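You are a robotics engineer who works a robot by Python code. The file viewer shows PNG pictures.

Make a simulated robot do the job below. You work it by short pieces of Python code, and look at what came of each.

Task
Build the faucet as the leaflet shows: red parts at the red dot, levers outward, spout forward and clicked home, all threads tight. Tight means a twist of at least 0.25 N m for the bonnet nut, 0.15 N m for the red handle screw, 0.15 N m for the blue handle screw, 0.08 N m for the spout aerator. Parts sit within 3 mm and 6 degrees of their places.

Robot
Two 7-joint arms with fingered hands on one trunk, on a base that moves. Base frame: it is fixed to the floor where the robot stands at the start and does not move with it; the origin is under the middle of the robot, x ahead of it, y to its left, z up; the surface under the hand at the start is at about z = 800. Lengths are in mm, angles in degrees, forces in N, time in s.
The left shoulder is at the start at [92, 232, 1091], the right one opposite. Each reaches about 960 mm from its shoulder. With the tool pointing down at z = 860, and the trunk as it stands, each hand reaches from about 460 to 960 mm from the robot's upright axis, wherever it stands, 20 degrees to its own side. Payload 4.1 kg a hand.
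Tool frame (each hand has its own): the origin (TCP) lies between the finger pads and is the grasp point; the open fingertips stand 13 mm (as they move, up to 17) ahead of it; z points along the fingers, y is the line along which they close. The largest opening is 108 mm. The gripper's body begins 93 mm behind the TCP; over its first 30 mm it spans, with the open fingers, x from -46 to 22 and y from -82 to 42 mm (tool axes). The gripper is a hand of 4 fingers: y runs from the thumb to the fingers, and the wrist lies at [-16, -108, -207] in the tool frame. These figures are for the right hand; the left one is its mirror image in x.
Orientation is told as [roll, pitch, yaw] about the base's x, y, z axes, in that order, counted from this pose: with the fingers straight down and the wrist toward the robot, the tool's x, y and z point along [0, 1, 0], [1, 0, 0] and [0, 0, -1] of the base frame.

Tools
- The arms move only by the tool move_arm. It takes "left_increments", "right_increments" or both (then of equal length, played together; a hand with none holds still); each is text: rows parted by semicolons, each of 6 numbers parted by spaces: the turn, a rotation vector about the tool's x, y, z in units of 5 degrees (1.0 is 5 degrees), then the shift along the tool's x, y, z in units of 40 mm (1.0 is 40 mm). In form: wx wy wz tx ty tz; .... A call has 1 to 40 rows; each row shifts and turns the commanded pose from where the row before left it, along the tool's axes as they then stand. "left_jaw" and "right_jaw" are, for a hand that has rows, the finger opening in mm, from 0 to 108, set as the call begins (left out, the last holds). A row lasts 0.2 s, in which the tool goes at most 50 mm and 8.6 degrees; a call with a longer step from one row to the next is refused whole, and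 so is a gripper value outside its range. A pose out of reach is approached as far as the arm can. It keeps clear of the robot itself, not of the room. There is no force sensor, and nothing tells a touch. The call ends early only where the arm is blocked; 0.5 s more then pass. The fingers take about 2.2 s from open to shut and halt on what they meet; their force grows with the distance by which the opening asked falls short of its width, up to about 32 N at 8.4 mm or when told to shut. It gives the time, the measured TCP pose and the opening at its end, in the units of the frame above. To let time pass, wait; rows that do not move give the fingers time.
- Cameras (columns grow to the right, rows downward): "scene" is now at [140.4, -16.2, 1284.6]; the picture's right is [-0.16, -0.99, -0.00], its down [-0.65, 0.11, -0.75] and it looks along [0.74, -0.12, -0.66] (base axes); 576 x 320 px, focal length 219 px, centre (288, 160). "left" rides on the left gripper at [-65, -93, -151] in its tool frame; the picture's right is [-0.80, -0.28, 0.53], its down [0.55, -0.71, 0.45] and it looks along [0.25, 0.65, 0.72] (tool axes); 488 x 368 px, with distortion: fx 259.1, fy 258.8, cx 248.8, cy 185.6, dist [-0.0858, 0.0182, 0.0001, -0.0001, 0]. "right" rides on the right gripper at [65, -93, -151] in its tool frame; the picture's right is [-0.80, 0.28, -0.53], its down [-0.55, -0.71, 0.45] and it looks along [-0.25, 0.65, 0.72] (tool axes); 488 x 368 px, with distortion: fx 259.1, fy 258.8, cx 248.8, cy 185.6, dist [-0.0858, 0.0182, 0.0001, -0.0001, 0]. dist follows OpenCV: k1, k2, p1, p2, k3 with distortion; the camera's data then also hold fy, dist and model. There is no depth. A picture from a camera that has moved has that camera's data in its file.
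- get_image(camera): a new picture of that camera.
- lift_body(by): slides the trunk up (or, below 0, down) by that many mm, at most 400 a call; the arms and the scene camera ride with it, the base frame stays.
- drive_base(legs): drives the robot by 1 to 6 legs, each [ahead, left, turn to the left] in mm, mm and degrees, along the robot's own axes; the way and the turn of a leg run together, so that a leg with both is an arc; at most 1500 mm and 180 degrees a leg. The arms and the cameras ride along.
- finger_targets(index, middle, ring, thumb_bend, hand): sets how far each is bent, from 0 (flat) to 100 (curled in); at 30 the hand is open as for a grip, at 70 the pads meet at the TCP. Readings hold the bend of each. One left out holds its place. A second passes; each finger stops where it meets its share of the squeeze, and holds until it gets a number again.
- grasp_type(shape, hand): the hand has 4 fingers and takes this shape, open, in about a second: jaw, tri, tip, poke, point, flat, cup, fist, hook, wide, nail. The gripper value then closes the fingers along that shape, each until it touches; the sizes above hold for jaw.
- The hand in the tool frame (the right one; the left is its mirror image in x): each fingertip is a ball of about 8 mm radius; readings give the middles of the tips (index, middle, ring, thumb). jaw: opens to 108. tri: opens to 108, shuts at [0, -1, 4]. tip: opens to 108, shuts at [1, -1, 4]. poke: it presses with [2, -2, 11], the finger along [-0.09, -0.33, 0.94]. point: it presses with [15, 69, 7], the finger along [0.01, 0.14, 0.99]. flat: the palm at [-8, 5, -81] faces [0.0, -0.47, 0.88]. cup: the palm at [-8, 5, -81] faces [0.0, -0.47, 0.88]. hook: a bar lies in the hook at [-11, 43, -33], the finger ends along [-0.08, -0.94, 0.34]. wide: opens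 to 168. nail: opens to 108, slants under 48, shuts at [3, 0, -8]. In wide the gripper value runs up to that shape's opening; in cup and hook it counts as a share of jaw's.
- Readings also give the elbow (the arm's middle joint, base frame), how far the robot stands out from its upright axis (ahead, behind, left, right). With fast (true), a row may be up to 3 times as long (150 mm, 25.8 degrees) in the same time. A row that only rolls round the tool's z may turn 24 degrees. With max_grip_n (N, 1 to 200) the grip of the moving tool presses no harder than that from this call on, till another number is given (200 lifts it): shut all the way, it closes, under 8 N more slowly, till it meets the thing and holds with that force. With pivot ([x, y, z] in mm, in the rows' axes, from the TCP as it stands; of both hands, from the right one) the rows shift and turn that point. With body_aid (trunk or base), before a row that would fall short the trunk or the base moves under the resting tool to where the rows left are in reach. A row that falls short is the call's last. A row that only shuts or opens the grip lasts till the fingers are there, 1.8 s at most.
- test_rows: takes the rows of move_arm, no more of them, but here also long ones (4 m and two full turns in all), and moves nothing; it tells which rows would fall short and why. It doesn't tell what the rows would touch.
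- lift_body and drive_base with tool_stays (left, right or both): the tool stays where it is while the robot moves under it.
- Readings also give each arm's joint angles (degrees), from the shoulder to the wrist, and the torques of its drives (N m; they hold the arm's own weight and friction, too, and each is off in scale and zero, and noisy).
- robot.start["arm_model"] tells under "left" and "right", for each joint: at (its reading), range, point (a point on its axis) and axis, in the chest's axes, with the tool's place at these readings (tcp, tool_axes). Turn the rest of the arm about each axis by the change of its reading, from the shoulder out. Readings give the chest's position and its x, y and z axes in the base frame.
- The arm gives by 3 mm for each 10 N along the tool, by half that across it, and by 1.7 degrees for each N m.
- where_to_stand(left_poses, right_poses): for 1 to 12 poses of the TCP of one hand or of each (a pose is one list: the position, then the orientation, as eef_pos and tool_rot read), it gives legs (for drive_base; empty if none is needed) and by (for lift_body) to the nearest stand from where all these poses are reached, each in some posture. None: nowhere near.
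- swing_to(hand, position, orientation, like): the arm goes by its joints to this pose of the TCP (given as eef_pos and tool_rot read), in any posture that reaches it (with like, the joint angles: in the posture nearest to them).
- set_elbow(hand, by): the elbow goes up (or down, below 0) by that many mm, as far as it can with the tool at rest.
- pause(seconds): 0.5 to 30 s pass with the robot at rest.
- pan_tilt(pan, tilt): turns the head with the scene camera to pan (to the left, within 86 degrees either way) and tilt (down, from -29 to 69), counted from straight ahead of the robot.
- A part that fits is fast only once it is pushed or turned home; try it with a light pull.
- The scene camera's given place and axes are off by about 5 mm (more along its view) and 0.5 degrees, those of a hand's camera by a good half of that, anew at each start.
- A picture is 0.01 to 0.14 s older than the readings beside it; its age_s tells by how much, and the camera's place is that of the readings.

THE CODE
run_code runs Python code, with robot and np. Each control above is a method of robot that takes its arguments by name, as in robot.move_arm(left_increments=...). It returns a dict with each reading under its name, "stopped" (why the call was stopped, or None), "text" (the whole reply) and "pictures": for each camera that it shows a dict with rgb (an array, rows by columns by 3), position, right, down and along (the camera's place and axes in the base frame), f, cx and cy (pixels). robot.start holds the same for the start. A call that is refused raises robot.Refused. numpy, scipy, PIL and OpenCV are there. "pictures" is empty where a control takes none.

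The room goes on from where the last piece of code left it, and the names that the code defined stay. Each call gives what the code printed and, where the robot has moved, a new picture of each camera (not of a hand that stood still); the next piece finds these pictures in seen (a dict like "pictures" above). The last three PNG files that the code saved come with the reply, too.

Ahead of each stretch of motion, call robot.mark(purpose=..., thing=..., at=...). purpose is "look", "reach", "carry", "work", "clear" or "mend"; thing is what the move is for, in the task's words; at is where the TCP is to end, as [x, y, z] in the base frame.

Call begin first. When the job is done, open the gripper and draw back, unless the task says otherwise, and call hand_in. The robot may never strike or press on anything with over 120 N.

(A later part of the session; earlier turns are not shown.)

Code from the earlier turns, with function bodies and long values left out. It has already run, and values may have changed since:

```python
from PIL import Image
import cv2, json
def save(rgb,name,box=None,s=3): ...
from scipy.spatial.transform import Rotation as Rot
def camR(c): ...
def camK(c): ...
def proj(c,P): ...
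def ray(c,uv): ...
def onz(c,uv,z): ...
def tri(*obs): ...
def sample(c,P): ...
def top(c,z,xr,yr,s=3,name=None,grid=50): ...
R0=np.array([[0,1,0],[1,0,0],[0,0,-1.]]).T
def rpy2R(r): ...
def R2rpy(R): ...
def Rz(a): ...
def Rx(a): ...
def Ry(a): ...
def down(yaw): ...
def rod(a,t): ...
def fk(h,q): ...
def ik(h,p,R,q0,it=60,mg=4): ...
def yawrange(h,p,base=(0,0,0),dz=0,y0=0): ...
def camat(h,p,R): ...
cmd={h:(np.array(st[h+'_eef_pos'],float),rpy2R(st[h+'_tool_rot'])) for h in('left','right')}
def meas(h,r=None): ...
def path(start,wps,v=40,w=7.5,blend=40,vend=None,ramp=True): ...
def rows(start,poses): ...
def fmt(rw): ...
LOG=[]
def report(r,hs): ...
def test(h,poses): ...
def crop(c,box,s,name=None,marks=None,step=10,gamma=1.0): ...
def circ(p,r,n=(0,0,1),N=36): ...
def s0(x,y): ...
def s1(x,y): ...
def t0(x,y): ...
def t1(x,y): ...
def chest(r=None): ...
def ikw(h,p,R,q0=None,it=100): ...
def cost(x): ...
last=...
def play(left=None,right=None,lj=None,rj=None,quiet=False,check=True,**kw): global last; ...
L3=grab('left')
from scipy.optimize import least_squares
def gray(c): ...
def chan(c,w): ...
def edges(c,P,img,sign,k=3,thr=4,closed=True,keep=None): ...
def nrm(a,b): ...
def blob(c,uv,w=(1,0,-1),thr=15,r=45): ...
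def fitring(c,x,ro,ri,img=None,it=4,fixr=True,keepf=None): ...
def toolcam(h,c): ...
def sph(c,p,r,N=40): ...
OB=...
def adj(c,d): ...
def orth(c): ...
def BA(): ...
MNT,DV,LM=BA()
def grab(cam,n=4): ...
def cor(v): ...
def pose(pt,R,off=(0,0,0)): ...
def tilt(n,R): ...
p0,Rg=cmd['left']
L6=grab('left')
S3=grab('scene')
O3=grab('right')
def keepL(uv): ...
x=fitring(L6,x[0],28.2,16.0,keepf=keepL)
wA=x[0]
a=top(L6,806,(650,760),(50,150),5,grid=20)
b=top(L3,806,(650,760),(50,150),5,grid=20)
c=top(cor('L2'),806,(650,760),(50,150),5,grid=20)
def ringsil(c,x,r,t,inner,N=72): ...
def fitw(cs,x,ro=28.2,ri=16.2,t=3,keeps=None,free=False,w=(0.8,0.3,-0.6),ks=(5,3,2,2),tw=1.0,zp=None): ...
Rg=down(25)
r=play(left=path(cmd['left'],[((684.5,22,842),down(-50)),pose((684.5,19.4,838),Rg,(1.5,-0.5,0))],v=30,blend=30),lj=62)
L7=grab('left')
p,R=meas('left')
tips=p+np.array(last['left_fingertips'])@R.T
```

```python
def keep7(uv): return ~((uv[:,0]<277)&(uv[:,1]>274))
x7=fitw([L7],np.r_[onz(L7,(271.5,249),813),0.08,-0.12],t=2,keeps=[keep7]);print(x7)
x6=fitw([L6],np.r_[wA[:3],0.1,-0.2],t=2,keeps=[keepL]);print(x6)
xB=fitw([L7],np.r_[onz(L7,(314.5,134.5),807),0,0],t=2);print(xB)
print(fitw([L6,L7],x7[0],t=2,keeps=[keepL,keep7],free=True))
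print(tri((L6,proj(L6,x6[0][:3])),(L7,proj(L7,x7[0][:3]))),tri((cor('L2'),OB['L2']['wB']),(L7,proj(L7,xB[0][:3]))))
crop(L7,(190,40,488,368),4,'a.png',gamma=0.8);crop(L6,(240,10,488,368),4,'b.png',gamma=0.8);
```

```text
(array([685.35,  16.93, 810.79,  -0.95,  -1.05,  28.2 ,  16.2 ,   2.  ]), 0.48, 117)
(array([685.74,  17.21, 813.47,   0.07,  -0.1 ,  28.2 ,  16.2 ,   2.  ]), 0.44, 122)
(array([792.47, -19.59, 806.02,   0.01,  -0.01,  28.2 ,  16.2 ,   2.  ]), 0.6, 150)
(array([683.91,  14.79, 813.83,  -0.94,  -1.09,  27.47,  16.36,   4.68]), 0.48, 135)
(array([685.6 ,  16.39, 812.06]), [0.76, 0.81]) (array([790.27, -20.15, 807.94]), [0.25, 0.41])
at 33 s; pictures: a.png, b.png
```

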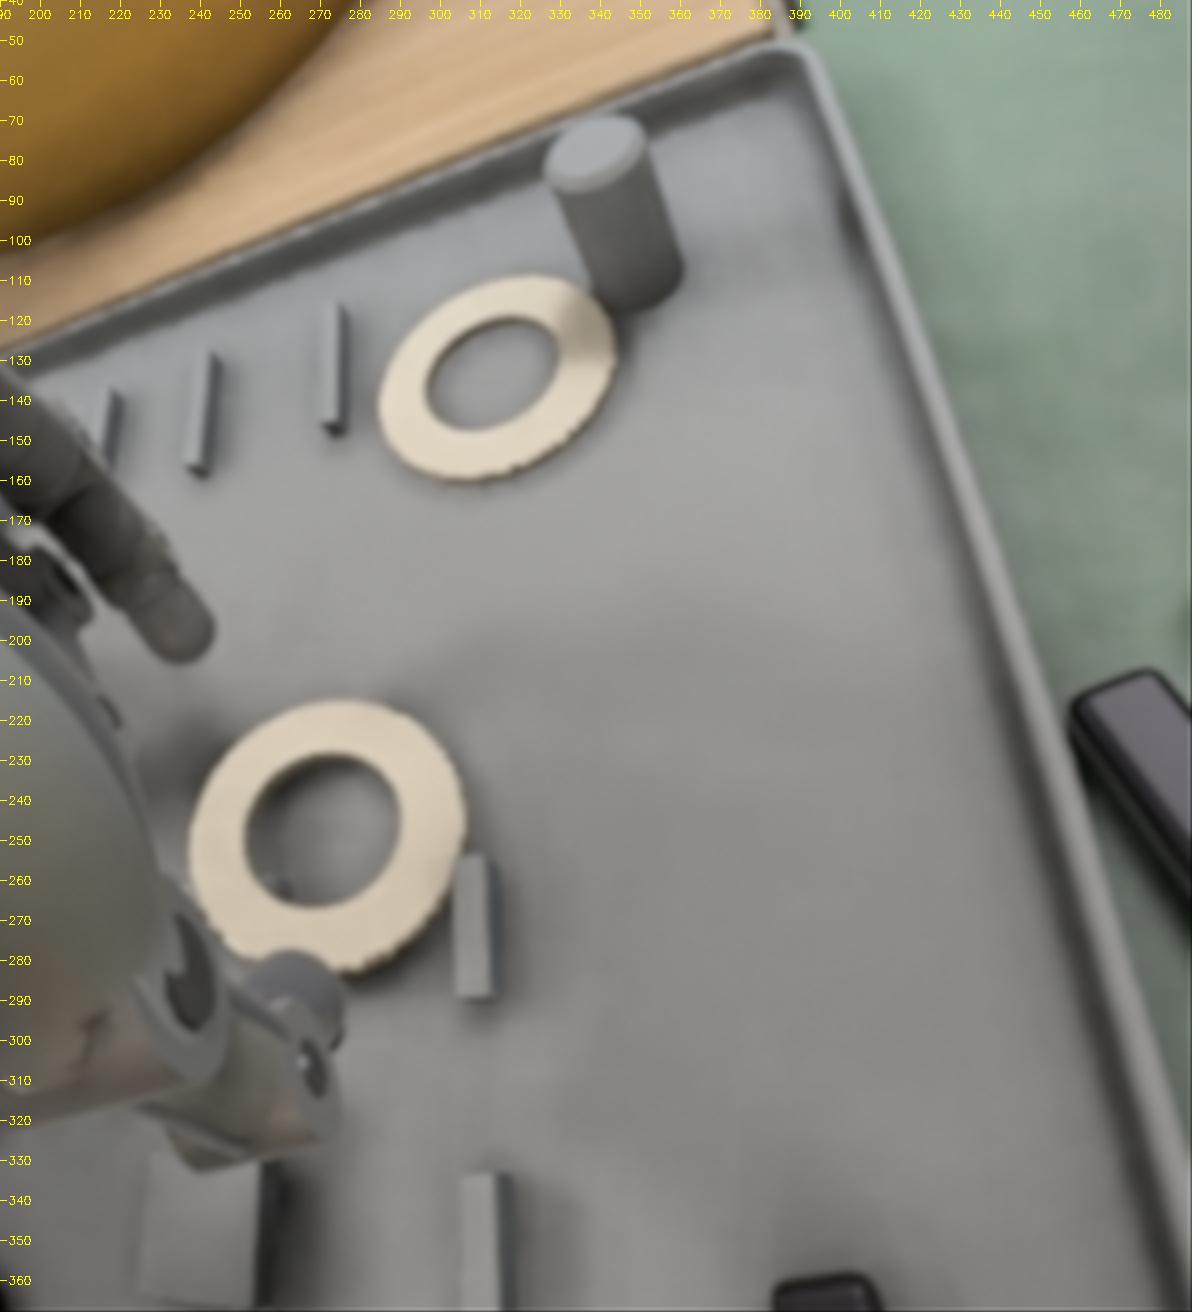

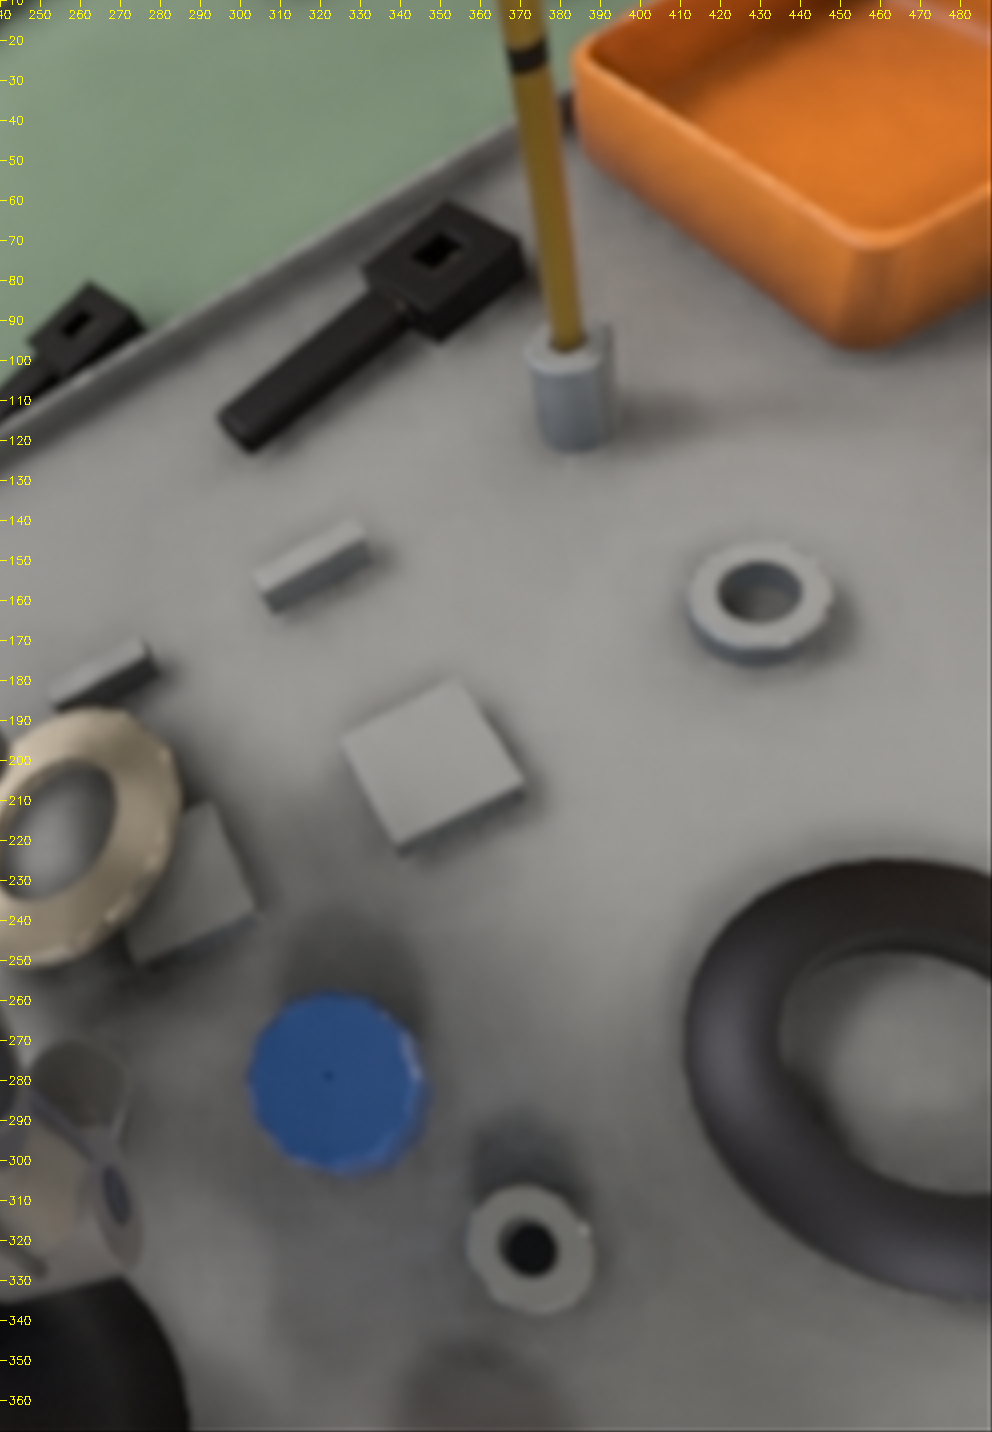

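```python
p0,Rg=cmd['left'];G=p0+[0.7,-4.5,0];G[2]=808.5
r=play(left=path(cmd['left'],[(G+[0,0,14],Rg),(G,Rg)],v=9,blend=6));print(r['left_fingertips'])
L8=grab('left');p,R=meas('left');tips=p+np.array(last['left_fingertips'])@R.T;print(tips)
crop(L8,(190,170,330,330),7,'a.png',[(sph(L8,t,7,20),(0,255,255)) for t in tips[[0,3]]]+[(circ((685.6,16.8,812.5),28.2,nrm(0.08,-0.12)),(255,0,0))],gamma=0.7);
```

```text
left t 34.2 pos [686.2  13.9 812.5] rot [-0.2, 0.1, 25.0] err [-0.09  0.15  4.  ] [-0.22  0.01  0.  ] open 62.3 q [ 53  62 -57 112  40 -84  85] 
[[-0.3, 38.8, -1.8], [9.6, -4.0, -50.1], [27.2, -7.1, -60.1], [3.0, -39.6, -1.4]]
[[721.49  30.03 814.23]
 [678.52  21.11 862.57]
 [668.28  35.79 872.52]
 [649.04  -0.11 813.96]]
at 34 s; pictures: scene, left, a.png
```

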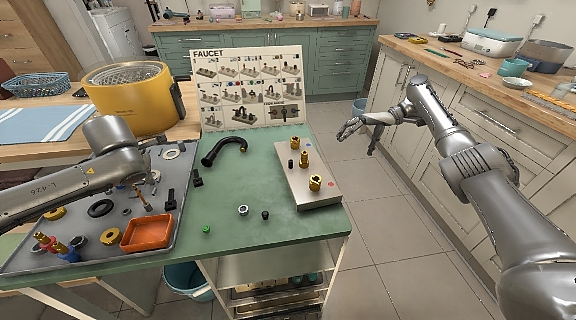

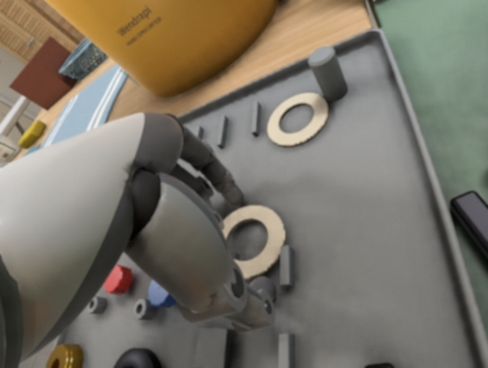

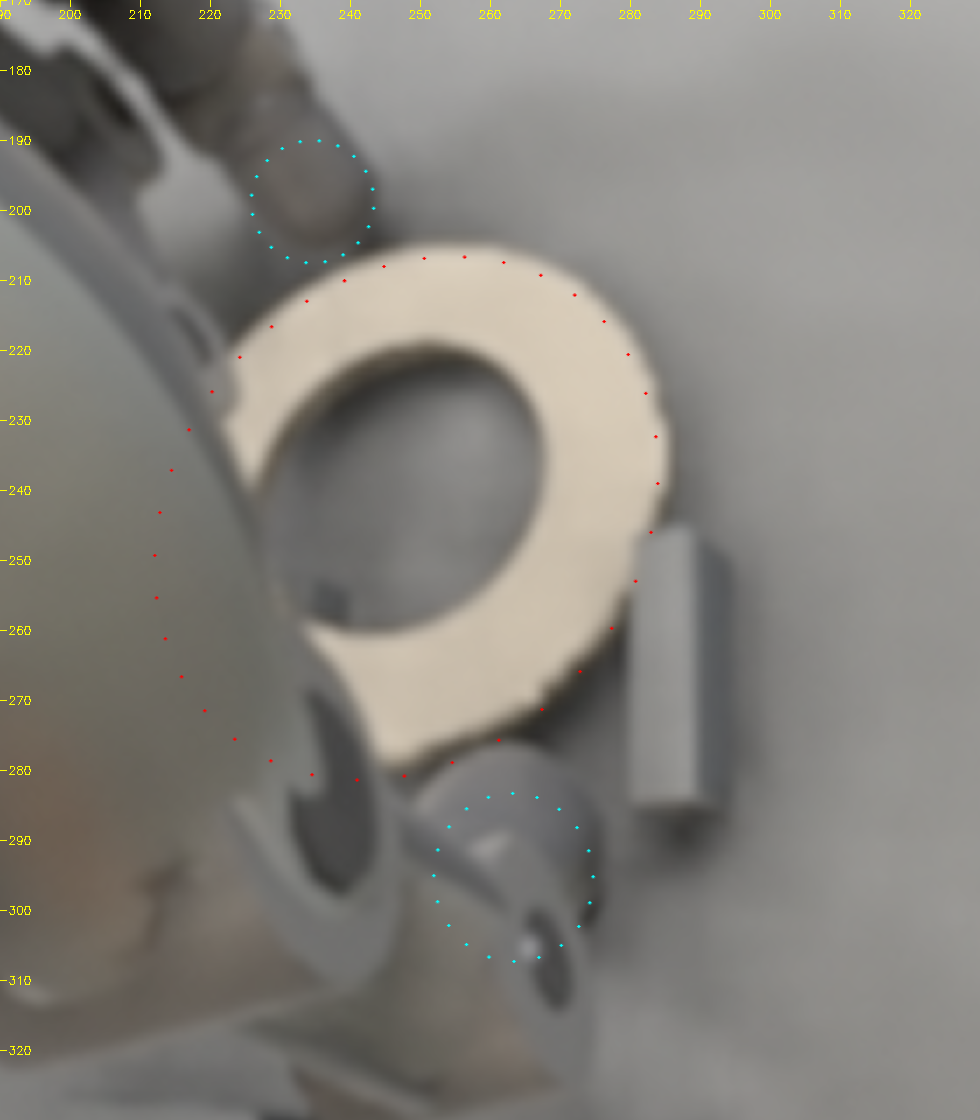

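```python
def keep8(uv): return (uv[:,0]>236)&(uv[:,1]<274)&~((uv[:,0]>278)&(uv[:,1]>243))
a7=fitw([L7],np.r_[685.6,16.8,812.5,0.1,-0.15],t=2,keeps=[keep7],tw=10,zp=812.5);a8=fitw([L8],np.r_[685.6,16.8,812.5,0.1,-0.15],t=2,keeps=[keep8],tw=10,zp=812.5)
b7=fitw([L7],np.r_[790.3,-20,807.5,0,0],t=2,tw=30,zp=807.5);b8=fitw([L8],np.r_[790.3,-20,807.5,0,0],t=2,tw=30,zp=807.5)
print(a7,a8,b7,b8,sep='\n')
def f(d):
    c=dict(L8);c['position']=L8['position']+d
    return np.r_[proj(c,a7[0][:3])-proj(L8,a8[0][:3]),proj(c,b7[0][:3])-proj(L8,b8[0][:3])]
o=least_squares(f,np.zeros(3));print(o.x,o.fun)
print('image',L8['position']+o.x-L7['position'],'cam',L8['position']-L7['position'],'tcp',L8['tcp'][0]-L7['tcp'][0],'cmd',L8['cmd'][0]-L7['cmd'][0])
import re
def parse(t):
    d={}
    for l in t.split('\n'):
        if ': [' in l:
            k,v=l.split(': ',1)
            try:d[k]=np.array(json.loads(v))
            except:pass
    return d
for t in LOG[1:]:
    d=parse(t);P,Q,_,_=fk('left',d['left_joint angles']);print(d['left_eef_pos'],d['chest position']+d['chest axes'].T@P-d['left_eef_pos'],d['left_joint torques'],d['chest position'])
```

```text
(array([686.5 ,  17.56, 812.5 ,   0.12,  -0.14,  28.2 ,  16.2 ,   2.  ]), 0.49, 139)
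(array([687.62,  16.85, 812.5 ,   0.1 ,  -0.17,  28.2 ,  16.2 ,   2.  ]), 0.52, 86)
(array([791.24, -20.04, 807.5 ,   0.02,  -0.  ,  28.2 ,  16.2 ,   2.  ]), 0.61, 150)
(array([793.25, -20.54, 807.5 ,   0.01,   0.  ,  28.2 ,  16.2 ,   2.  ]), 0.68, 150)
[-0.89  1.08 -0.84] [-0.22 -0.09  0.27  0.11]
image [  0.22  -4.83 -26.14] cam [  1.11  -5.91 -25.3 ] tcp [  0.4  -6.3 -26.5] cmd [  0.7  -4.5 -29.5]
[680.4  27.1 867.5] [-3.87  2.91  2.36] [28.9   9.74 10.41  1.2   0.06  0.3  -0.03] [   4.9 -303.  1067.9]
[685.2  31.  818.7] [-2.32  1.65  3.36] [29.44  9.49 10.56  2.25 -0.12  0.3  -0.12] [   5.  -303.  1067.9]
[686.6  31.8 817.5] [-2.87  1.52  2.56] [31.07  9.51  9.95  1.9   0.    0.17 -0.11] [   4.9 -303.  1067.9]
[686.6  32.6 816.4] [-3.23  1.92  2.53] [30.93  7.69 10.08  3.6   1.35  0.34  0.  ] [   5.1 -302.5 1067.9]
[686.7  32.1 835.8] [-2.89  1.76  1.8 ] [29.69  9.09 10.23  1.8   0.13  0.19 -0.09] [   5.  -303.  1067.9]
[687.5  47.6 816.1] [-4.03  1.46  2.8 ] [31.08  9.71 10.13  1.38  0.03  0.14 -0.12] [   5.2 -302.8 1068. ]
[685.  41. 829.] [-1.26  1.24  2.14] [29.67 10.12  9.8   1.61  0.07  0.24 -0.06] [   5.3 -302.9 1068. ]
[685.8  20.2 839. ] [-2.22 -0.67  2.89] [26.45  8.58 10.94  0.81 -1.91  0.06 -0.13] [   5.2 -304.2 1067.1]
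[686.2  13.9 812.5] [-1.52  1.07  2.41] [21.84  7.36  8.7   1.27 -0.77  0.17 -0.15] [   4.6 -303.6 1066.5]
at 34 s; pictures: none, as the robot has not moved
```

```python
p0,Rg=cmd['left']
r=play(left=[(p0+[0,0,-0.7],Rg),(p0+[0,0,-1.5],Rg)],lj=45,max_grip_n=6);print(r['left_fingertips'],r['left_joint torques'])
if r['left_opening']>49:
    robot.mark(purpose="carry",thing="first washer",at=[686,14,845])
    r=play(left=path(cmd['left'],[(p0+[0,0,35],Rg)],v=8));print(r['left_fingertips'],r['left_joint torques'])
L9=grab('left');p,R=meas('left');tips=p+np.array(last['left_fingertips'])@R.T;print(tips)
crop(L9,(190,170,330,330),7,'a.png',[(sph(L9,t,7,20),(0,255,255)) for t in tips[[0,3]]],gamma=0.7);
```

```text
left t 35.1 pos [685.7  12.1 809.2] rot [-0.2, 0.2, 25.0] err [-0.59 -1.65  2.2 ] [-0.27  0.1   0.  ] open 52.0 q [ 53  62 -57 112  40 -84  85] 
[[0.2, 32.4, -5.8], [8.8, -3.4, -51.9], [26.6, -6.9, -61.2], [2.7, -34.7, -4.9]] [24.11, 8.48, 9.71, 2.09, -1.28, 0.05, -0.12]
left t 36.9 pos [687.7  15.7 844.6] rot [-0.2, 0.2, 24.9] err [1.41 1.95 1.1 ] [-0.27  0.1  -0.1 ] open 47.3 q [ 56  63 -55 112  44 -87  84] 
[[-0.6, 30.2, -8.2], [9.1, -2.0, -62.6], [26.2, -3.6, -70.7], [2.2, -32.4, -7.4]] [26.85, 8.57, 11.01, 1.32, -1.76, 0.09, -0.1]
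[[715.36  27.91 852.7 ]
 [682.16  23.4  907.17]
 [673.52  38.28 915.22]
 [657.4    4.09 852.11]]
at 37 s; pictures: scene, left, a.png
```

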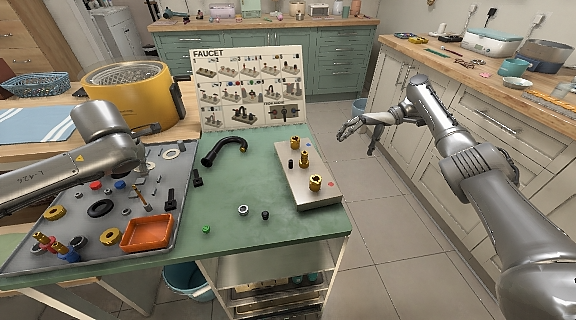

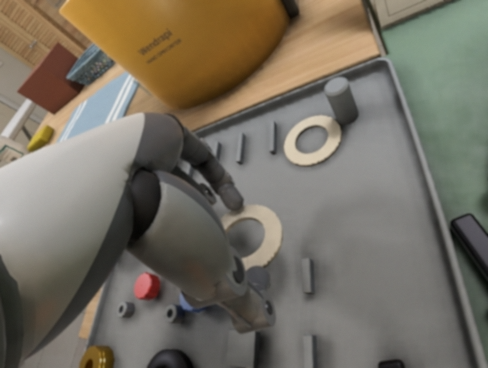

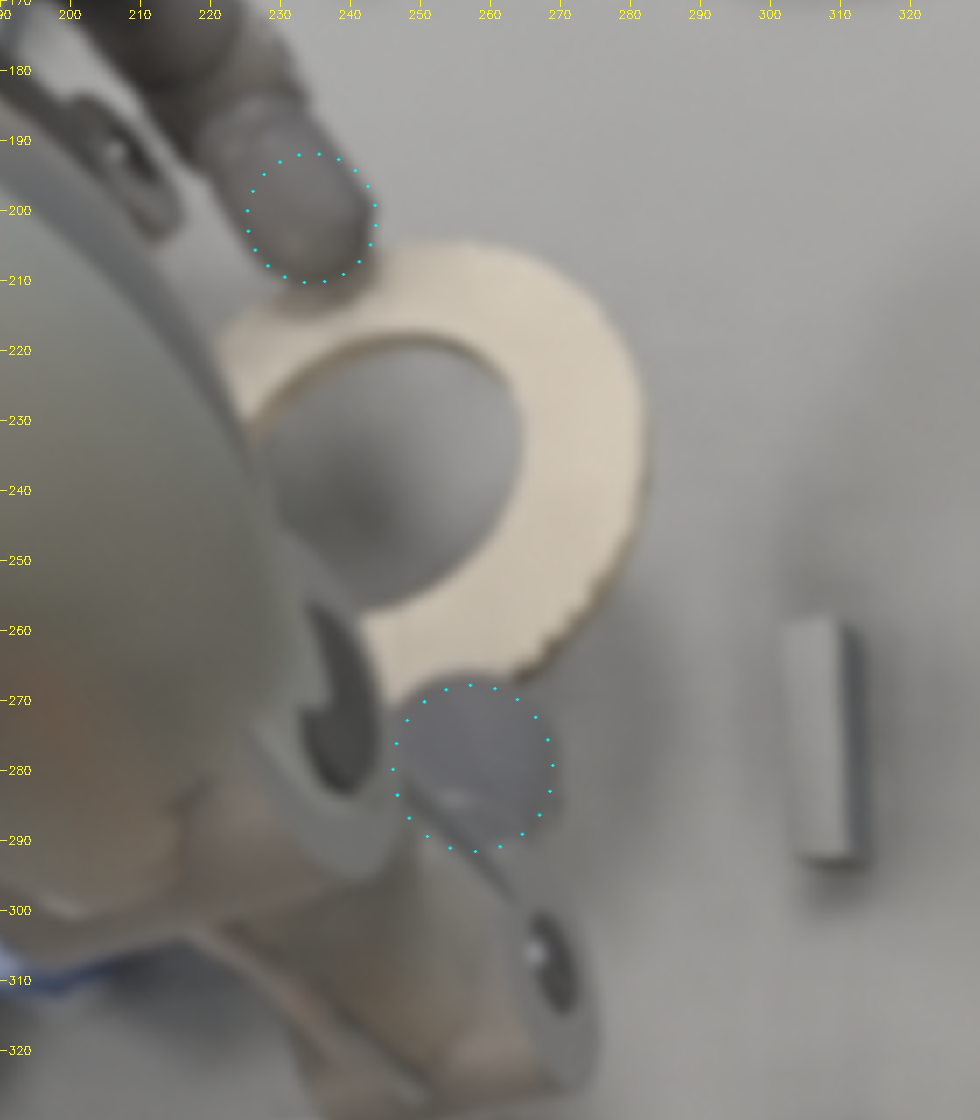

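```python
def tcam(c):
    """the picture with the camera placed in its own tool frame, z flipped so that up is up: frame F = tool turned by R0"""
    h=c['cam'];d=adj(orth(camat(h,np.zeros(3),R0)),MNT[h]);d['rgb']=c['rgb'];return d
# frame F: x = tool y, y = tool x, z = -tool z (equals base axes for a hand pointing down at yaw 0)
T=tcam(L9)
def keep9(uv): return (uv[:,0]>np.interp(uv[:,1],[200,225,245,260,270],[246,228,234,246,250]))&(uv[:,1]<263)
for t in (2,3):
  h=fitw([T],np.r_[0,1,1,0,-0.1],t=t,keeps=[keep9],tw=3,w=(1,0.2,-1.0));print(h)
x=h[0]
crop(T,(205,185,300,290),10,'a.png',[(ringsil(T,x,28.2,3,0),(255,0,0)),(ringsil(T,x,16.2,3,1),(255,0,0))],gamma=0.9);
for v in ('R2','O1'):
    c=cor(v)
    ms=[]
    for k,r_ in(('postR',15.5),('postB',15.5),('postC',9.5)):
        ms+=[(circ(LM[k],r_,N=24),(0,255,255)),(circ([LM[k][0],LM[k][1],833],15.5,N=24),(0,255,255))]
    crop(c,(40,115,220,190) if v=='R2' else (60,60,270,150),7,'b.png' if v=='R2' else 'c.png',ms)
```

```text
(array([ 5.85,  5.66, -1.77,  0.05, -0.24, 28.2 , 16.2 ,  2.  ]), 0.43, 82)
(array([ 8.38,  6.97, -5.7 ,  0.01, -0.22, 28.2 , 16.2 ,  3.  ]), 0.53, 79)
at 37 s; pictures: a.png, b.png, c.png
```

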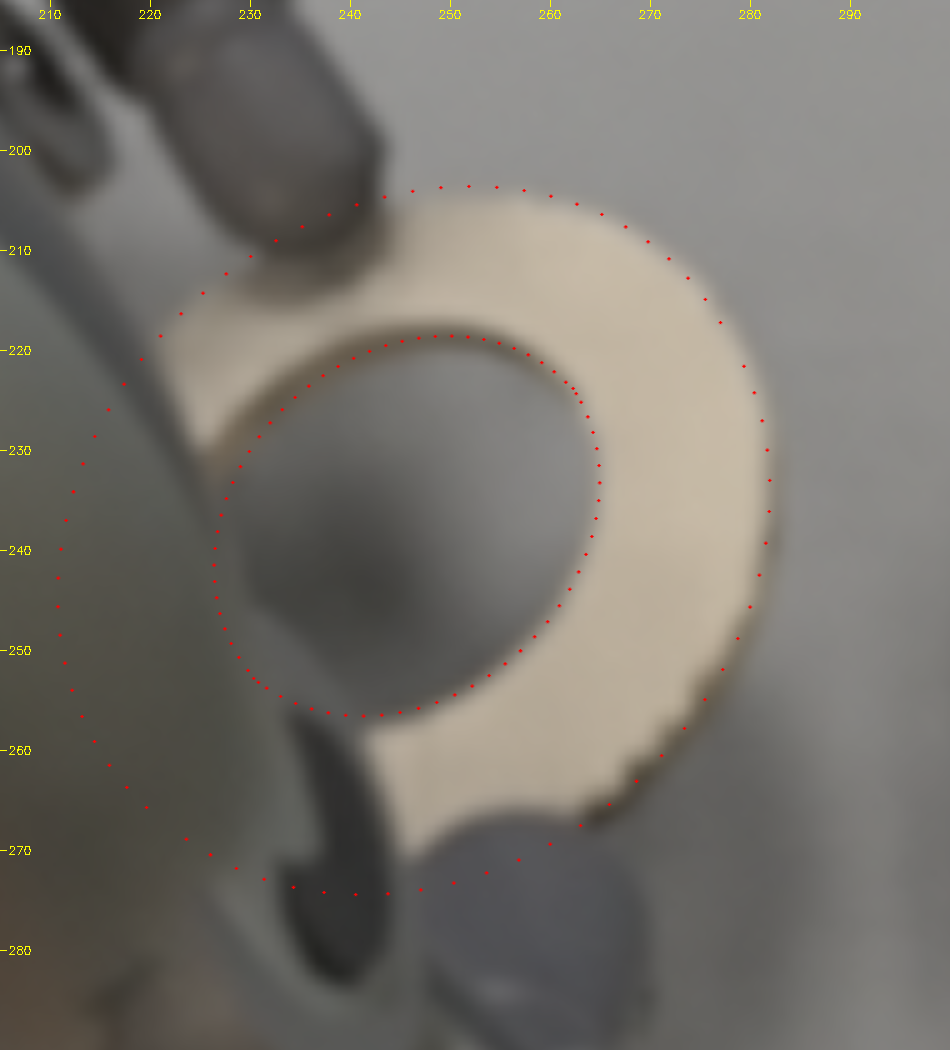

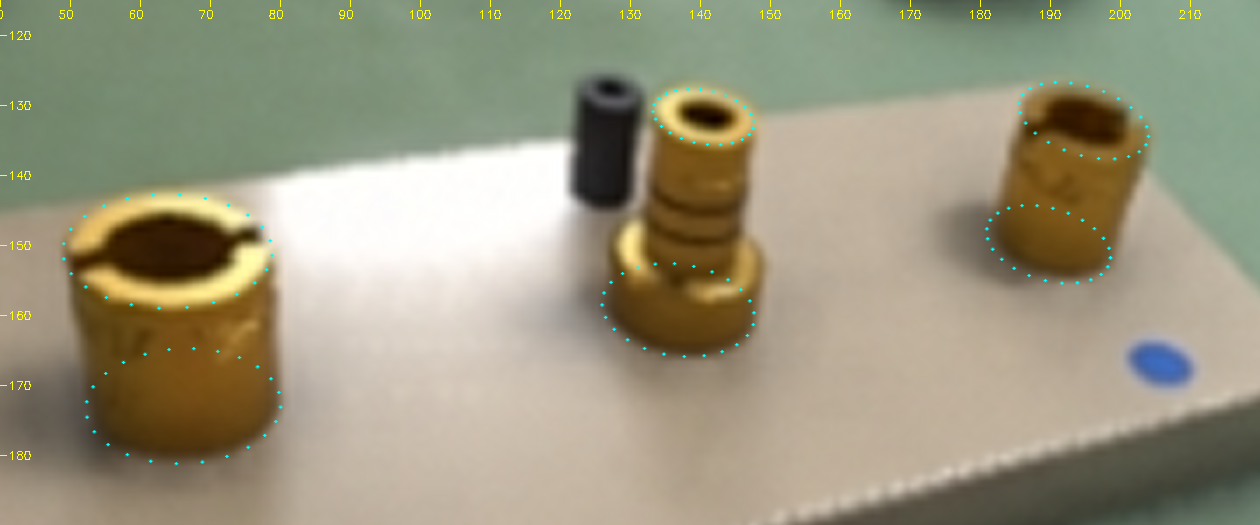

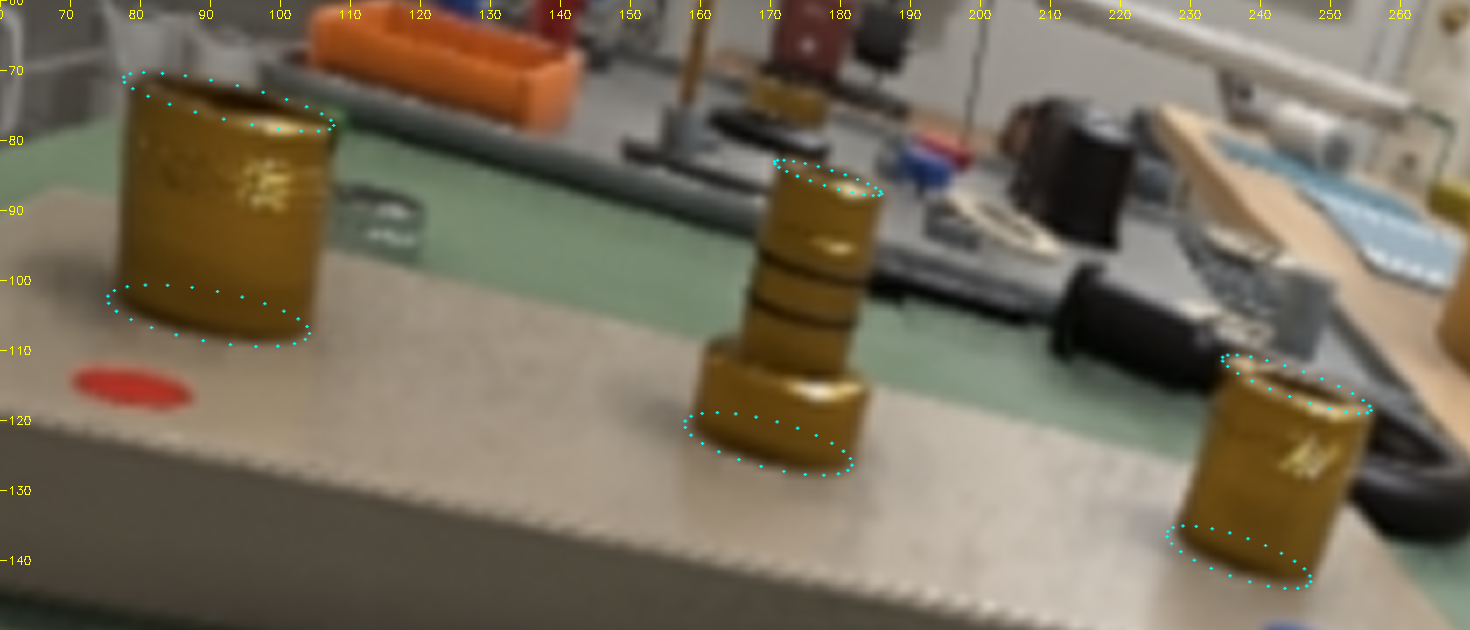

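```python
def alignz(n):
    """least rotation that takes n to +z"""
    n=np.array(n,float);n/=np.linalg.norm(n);a=np.cross(n,[0,0,1]);s=np.linalg.norm(a)
    return np.eye(3) if s<1e-9 else Rot.from_rotvec(a/s*np.arctan2(s,n[2])).as_matrix()
def place(pt,yaw,F=(0,0,0),nF=(0,0,1)):
    A=Rz(yaw)@alignz(nF);return (np.array(pt,float)-A@np.array(F,float),A@R0)
def toF(P,pose_): p,R=pose_;return (np.array(P)-p)@(R@R0.T)
def fromF(F,pose_): p,R=pose_;return p+np.array(F)@(R@R0.T).T
HF=np.array([3.7,4.2,1.5]);HN=nrm(0.03,-0.19)
H=place((537.5,-458.9,883),-35,HF,HN)
robot.mark(purpose="carry",thing="first washer",at=H[0].tolist())
p0,Rg=cmd['left']
r=play(left=path(cmd['left'],[((680,-20,915),Rg),(H[0]+[10,40,35],H[1]),H],v=40,blend=45));print(r['left_fingertips'])
La=grab('left');Oa=grab('right')
crop(La,(200,170,330,320),7,'a.png',gamma=0.9);crop(Oa,(40,10,160,120),9,'b.png',gamma=0.9);
```

```text
left t 41.2 pos [ 534.8 -460.3  881.5] rot [-11.0, -1.5, -34.3] err [ 2.84  0.12 -0.7 ] [-0.09  0.29  0.53] open 47.3 q [ 71  24 -64 118  46 -79  72] 
[[-0.6, 30.2, -8.2], [9.1, -2.0, -62.6], [26.2, -3.6, -70.7], [2.2, -32.4, -7.4]]
at 41 s; pictures: scene, left, a.png, b.png
```

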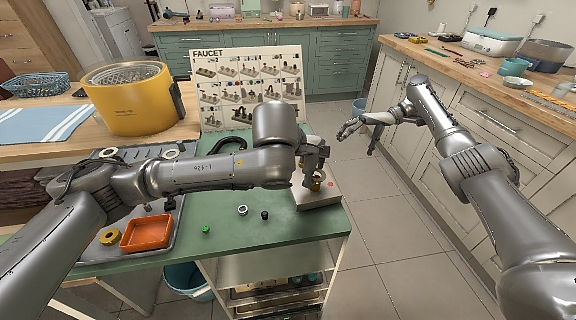

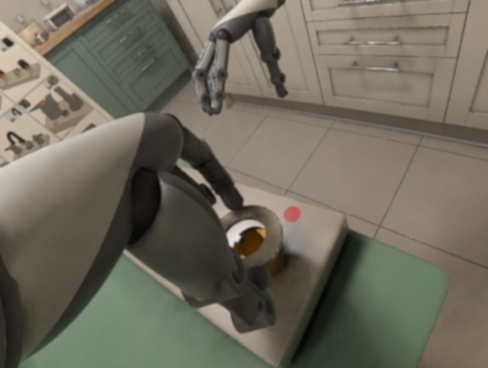

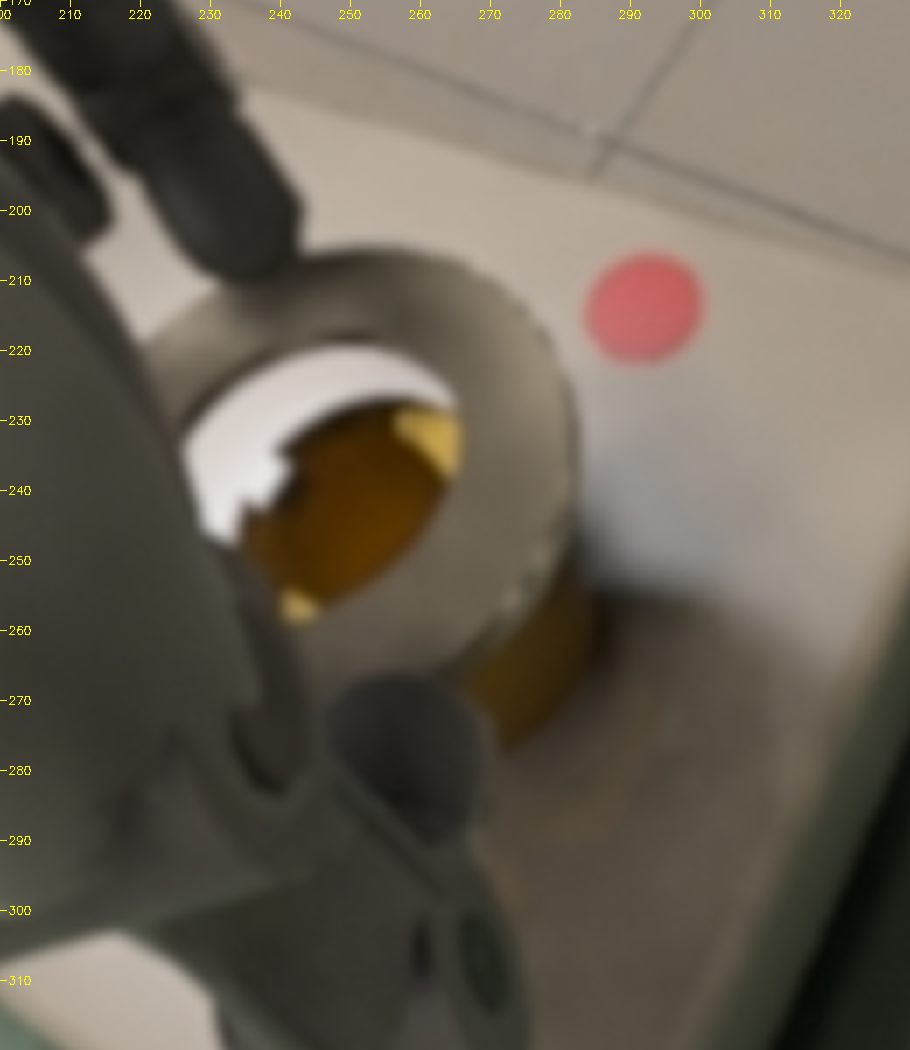

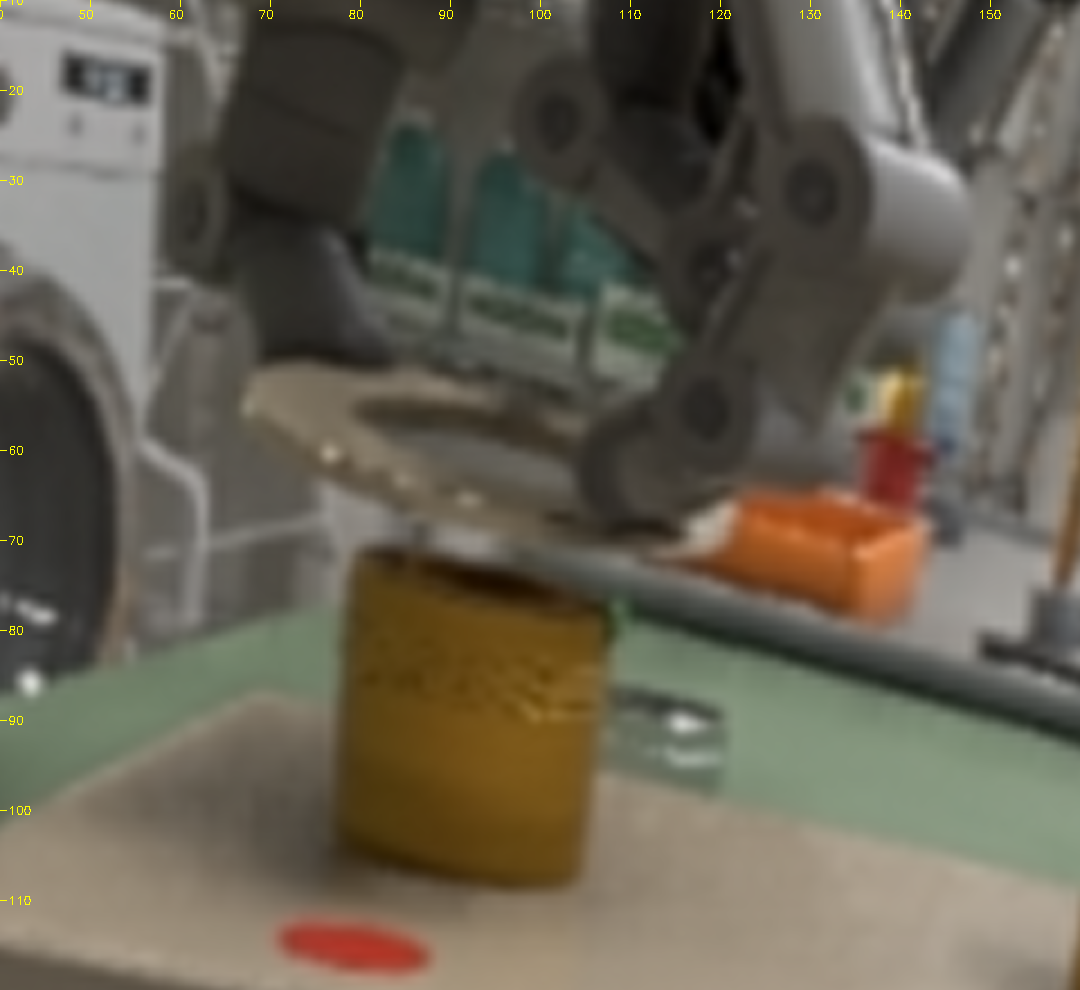

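```python
def latv(c,P):
    d=np.array(P[:2])-c['position'][:2];d/=np.linalg.norm(d);return np.array([d[1],-d[0],0.]),np.array([d[0],d[1],0.])
def side(c,P,z0,z1,w=40,s=8,marks=None,gamma=0.8,name=None,gain=1):
    e,d=latv(c,P);us=(np.arange(int(2*w*s))+0.5)/s-w;zs=z1-(np.arange(int((z1-z0)*s))+0.5)/s
    U,Z=np.meshgrid(us,zs);W=np.array([P[0],P[1],0])+U[...,None]*e+Z[...,None]*np.array([0,0,1.])
    uv=proj(c,W).astype(np.float32)-0.5
    im=cv2.remap(np.asarray(c['rgb'],np.float32),uv[...,0],uv[...,1],cv2.INTER_CUBIC)
    im=np.clip(255*(np.clip(im*gain,0,255)/255)**gamma,0,255).astype(np.uint8)
    for u in range(-int(w//5)*5,int(w)+1,5):
        X=int(round((u+w)*s));cv2.line(im,(X,0),(X,8),(255,255,0),1)
        if u%10==0:cv2.putText(im,str(u),(X-10,20),0,0.38,(255,255,0),1)
    for z in range(int(np.ceil(z0/5)*5),int(z1),5):
        Y=int(round((z1-z)*s));cv2.line(im,(0,Y),(8,Y),(255,255,0),1)
        if z%10==0:cv2.putText(im,str(z),(10,Y+4),0,0.38,(255,255,0),1)
    for Q,col in marks or []:
        Q=np.atleast_2d(Q);v=Q-c['position'];t=((np.array(P)-c['position'])@d)/(v@d);H=c['position']+v*t[:,None]
        for h in H: cv2.circle(im,(int((((h-P)@e+w)*s-0.5)*16),int(((z1-h[2])*s-0.5)*16)),16,col,-1,cv2.LINE_AA,4)
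    if name:Image.fromarray(im).save(name)
    return im
def hs(name,*ims):
    H=max(i.shape[0] for i in ims);Image.fromarray(np.hstack([np.pad(i,((0,H-i.shape[0]),(0,4),(0,0))) for i in ims])).save(name)
def cyl(c,P,r,z0,z1,n=(0,0,1),N=12):
    """two silhouette lines of a cylinder whose axis passes P along n, from z0 to z1 (along n, from P)"""
    n=np.array(n,float);v=c['position']-P;v=v-n*(v@n);D=np.linalg.norm(v);v/=D;e=np.cross(n,v);k=r/D
    t=np.linspace(z0,z1,N)[:,None]
    return [np.array(P)+n*t+r*(k*v+sg*np.sqrt(1-k*k)*e) for sg in(-1,1)]
CY=(0,255,255);RD=(255,0,0);GR=(0,255,0)
def postmarks(c,P,r=15,h=36): return [(circ(P,r),CY),(circ(P-[0,0,h],r),CY)]+[(l,CY) for l in cyl(c,P,r,-h,0)]
PR=LM['postR'];w0=fromF(HF,meas('left'));n0=fromF(HN,meas('left'))-meas('left')[0];print(w0,n0)
wm=lambda w,n:[(circ(w,28.2,n),RD),(circ(w,16.2,n),RD)]
hs('a.png',side(La,PR,825,945,45,8,postmarks(La,PR)+wm(w0,n0)+[(circ(LM['rd'],7.5),CY)]),side(Oa,PR,825,945,45,8,postmarks(Oa,PR)+wm(w0,n0)+[(circ(LM['rd'],7.5),CY)]))
print(latv(La,PR),latv(Oa,PR),proj(La,LM['rd']),proj(Oa,LM['rd']))
```

```text
[ 540.33 -458.73  882.27] [0.01 0.   1.  ]
(array([-0.23, -0.97,  0.  ]), array([ 0.97, -0.23,  0.  ])) (array([0.95, 0.3 , 0.  ]), array([-0.3 ,  0.95,  0.  ])) [291.23 212.83] [ 78.32 116.28]
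at 41 s; pictures: a.png
```

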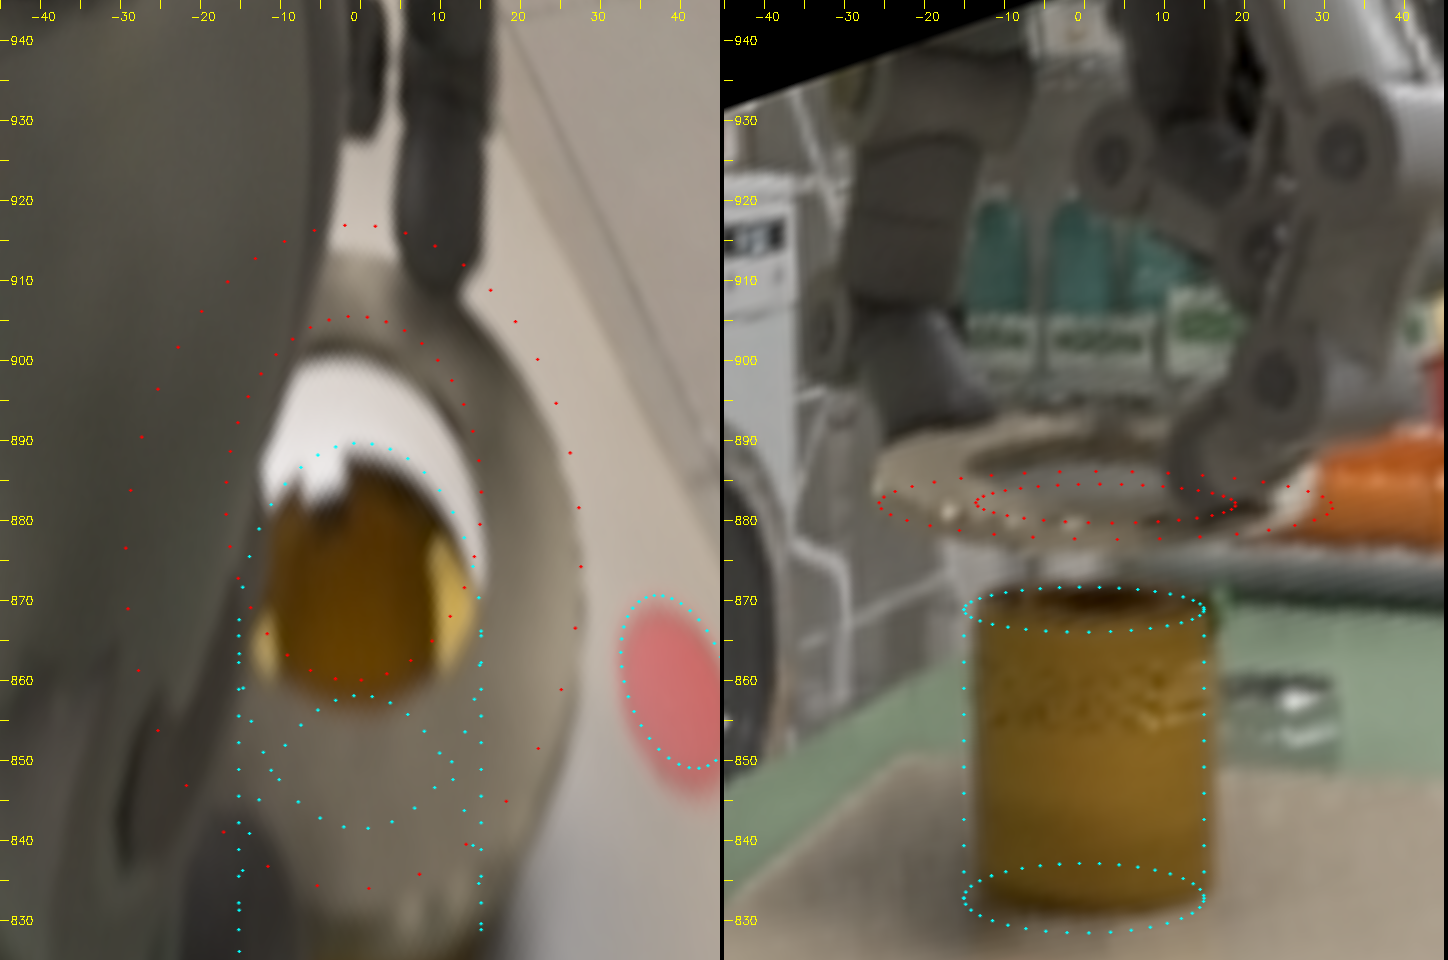

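```python
def shift(d,h='left'): return (cmd[h][0]+np.array(d,float),cmd[h][1])
def look(P,z0,z1,w=45,s=8,ml=None,mo=None,name='a.png',gl=0.8,go=0.8):
    global La,Oa
    La=grab('left');Oa=grab('right')
    hs(name,side(La,P,z0,z1,w,s,ml(La) if ml else None,gl),side(Oa,P,z0,z1,w,s,(mo or ml)(Oa) if (mo or ml) else None,go))
    print('lat L',latv(La,P)[0][:2],'lat O',latv(Oa,P)[0][:2])
r=play(left=path(cmd['left'],[shift((0,0,-24))],v=5));print(r['left_fingertips'])
look(PR,815,925)
```

```text
left t 42.9 pos [ 534.5 -461.4  861. ] rot [-11.0, -1.5, -34.3] err [ 2.54 -0.98  2.8 ] [-0.09  0.29  0.53] open 47.3 q [ 69  23 -66 118  43 -78  72] 
[[-0.6, 30.2, -8.2], [9.1, -2.0, -62.6], [26.2, -3.6, -70.7], [2.2, -32.4, -7.4]]
lat L [-0.22 -0.97] lat O [0.95 0.3 ]
at 43 s; pictures: scene, left, a.png
```

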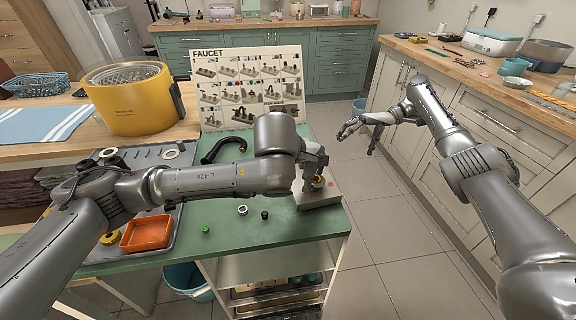

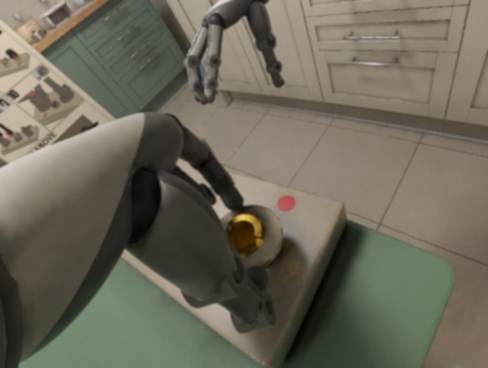

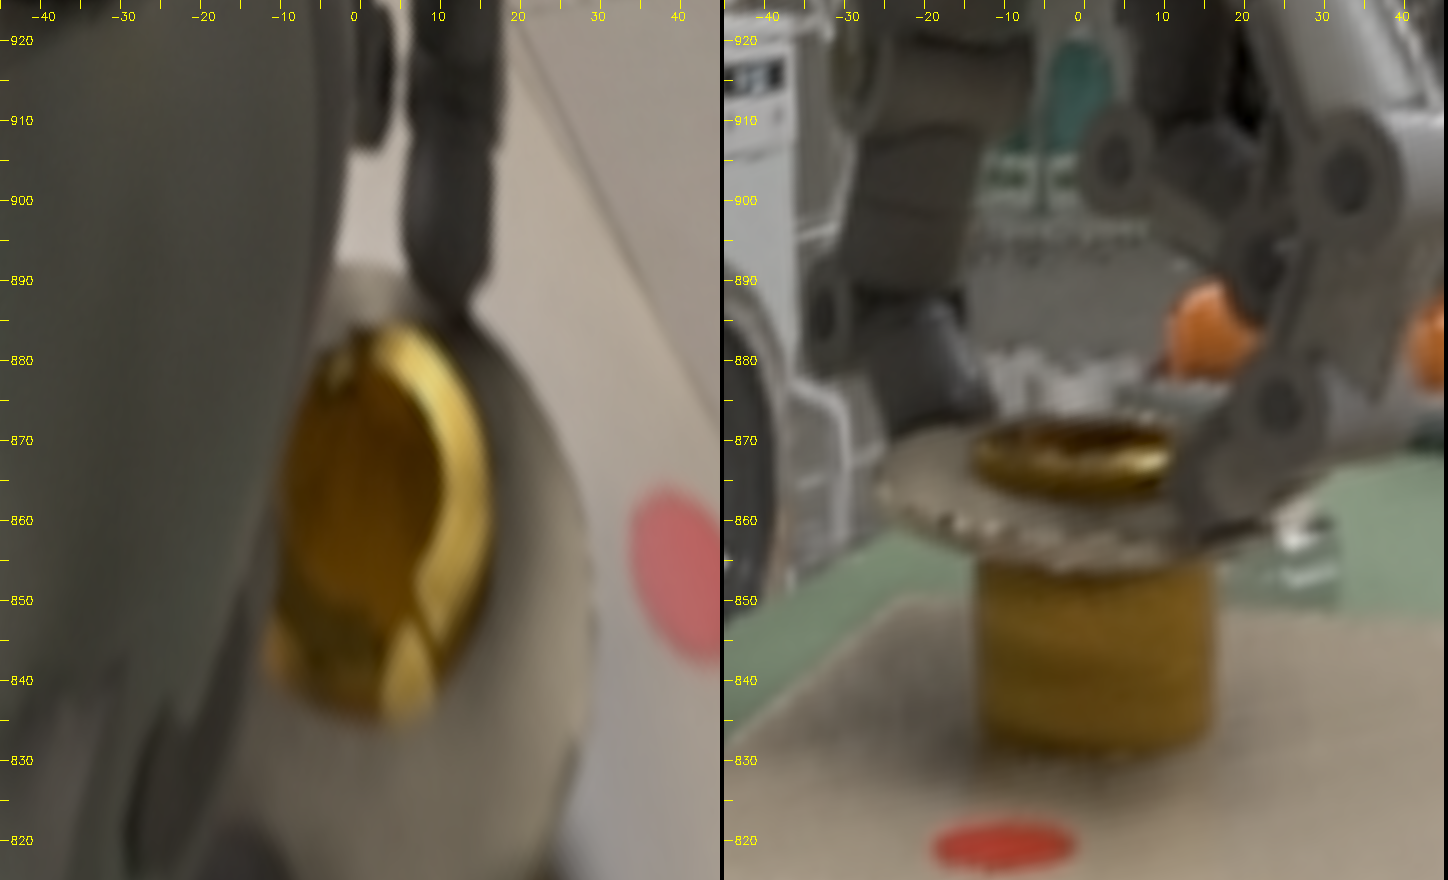

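```python
r=play(left=path(cmd['left'],[shift((0,0,-21))],v=7))
robot.mark(purpose="clear",thing="first washer",at=[534,-461,900])
r=play(left=[shift((0,0,1)),shift((0,0,2.5)),shift((0,0,4))],lj=62)
Oa=grab('right')
robot.mark(purpose="reach",thing="second washer",at=[790,-21,836])
p0,R_=cmd['left'];Hb=place((790.3,-20,836),0,(-0.4,1.4,0))
r=play(left=path(cmd['left'],[(p0+[0,0,65],R_),((760,-90,915),down(-5)),(Hb[0]+[0,0,30],Hb[1]),Hb],v=42,blend=35));print(r['left_fingertips'])
L10=grab('left');Ob=grab('right')
hs('a.png',side(Oa,PR,815,925),side(Ob,PR,815,925))
def keepB(uv): return ~((uv[:,0]<279)&(uv[:,1]>273))&(uv[:,0]>232)
xb=fitw([L10],np.r_[790.3,-20,807.5,0,0],t=2,tw=30,zp=807.5,keeps=[keepB]);print(xb)
crop(L10,(200,170,340,320),7,'b.png',[(ringsil(L10,xb[0],28.2,2,0),RD)]);
```

```text
left t 44.2 pos [ 533.8 -460.   840.7] rot [-10.9, -1.5, -34.8] err [1.84 0.42 3.5 ] [-0.01  0.24  0.04] open 47.7 q [ 68  24 -67 117  42 -76  72] 
left t 45.2 pos [ 533.5 -459.1  843.9] rot [-11.0, -1.4, -34.8] err [1.54 1.32 2.7 ] [-0.03  0.37  0.03] open 56.8 q [ 68  24 -67 117  42 -76  72] 
left t 49.1 pos [790.2 -18.5 839.8] rot [-0.1, 0.3, 0.1] err [-0.5  2.9  3.8] [-0.1  0.3  0.1] open 61.7 q [ 62  54 -56  89  52 -67  50] 
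[[0.3, 38.3, -1.0], [9.3, -4.8, -51.5], [27.6, -7.8, -61.0], [3.1, -38.8, -1.6]]
(array([789.52, -20.03, 807.5 ,   0.01,   0.  ,  28.2 ,  16.2 ,   2.  ]), 0.63, 137)
at 49 s; pictures: scene, left, a.png, b.png
```

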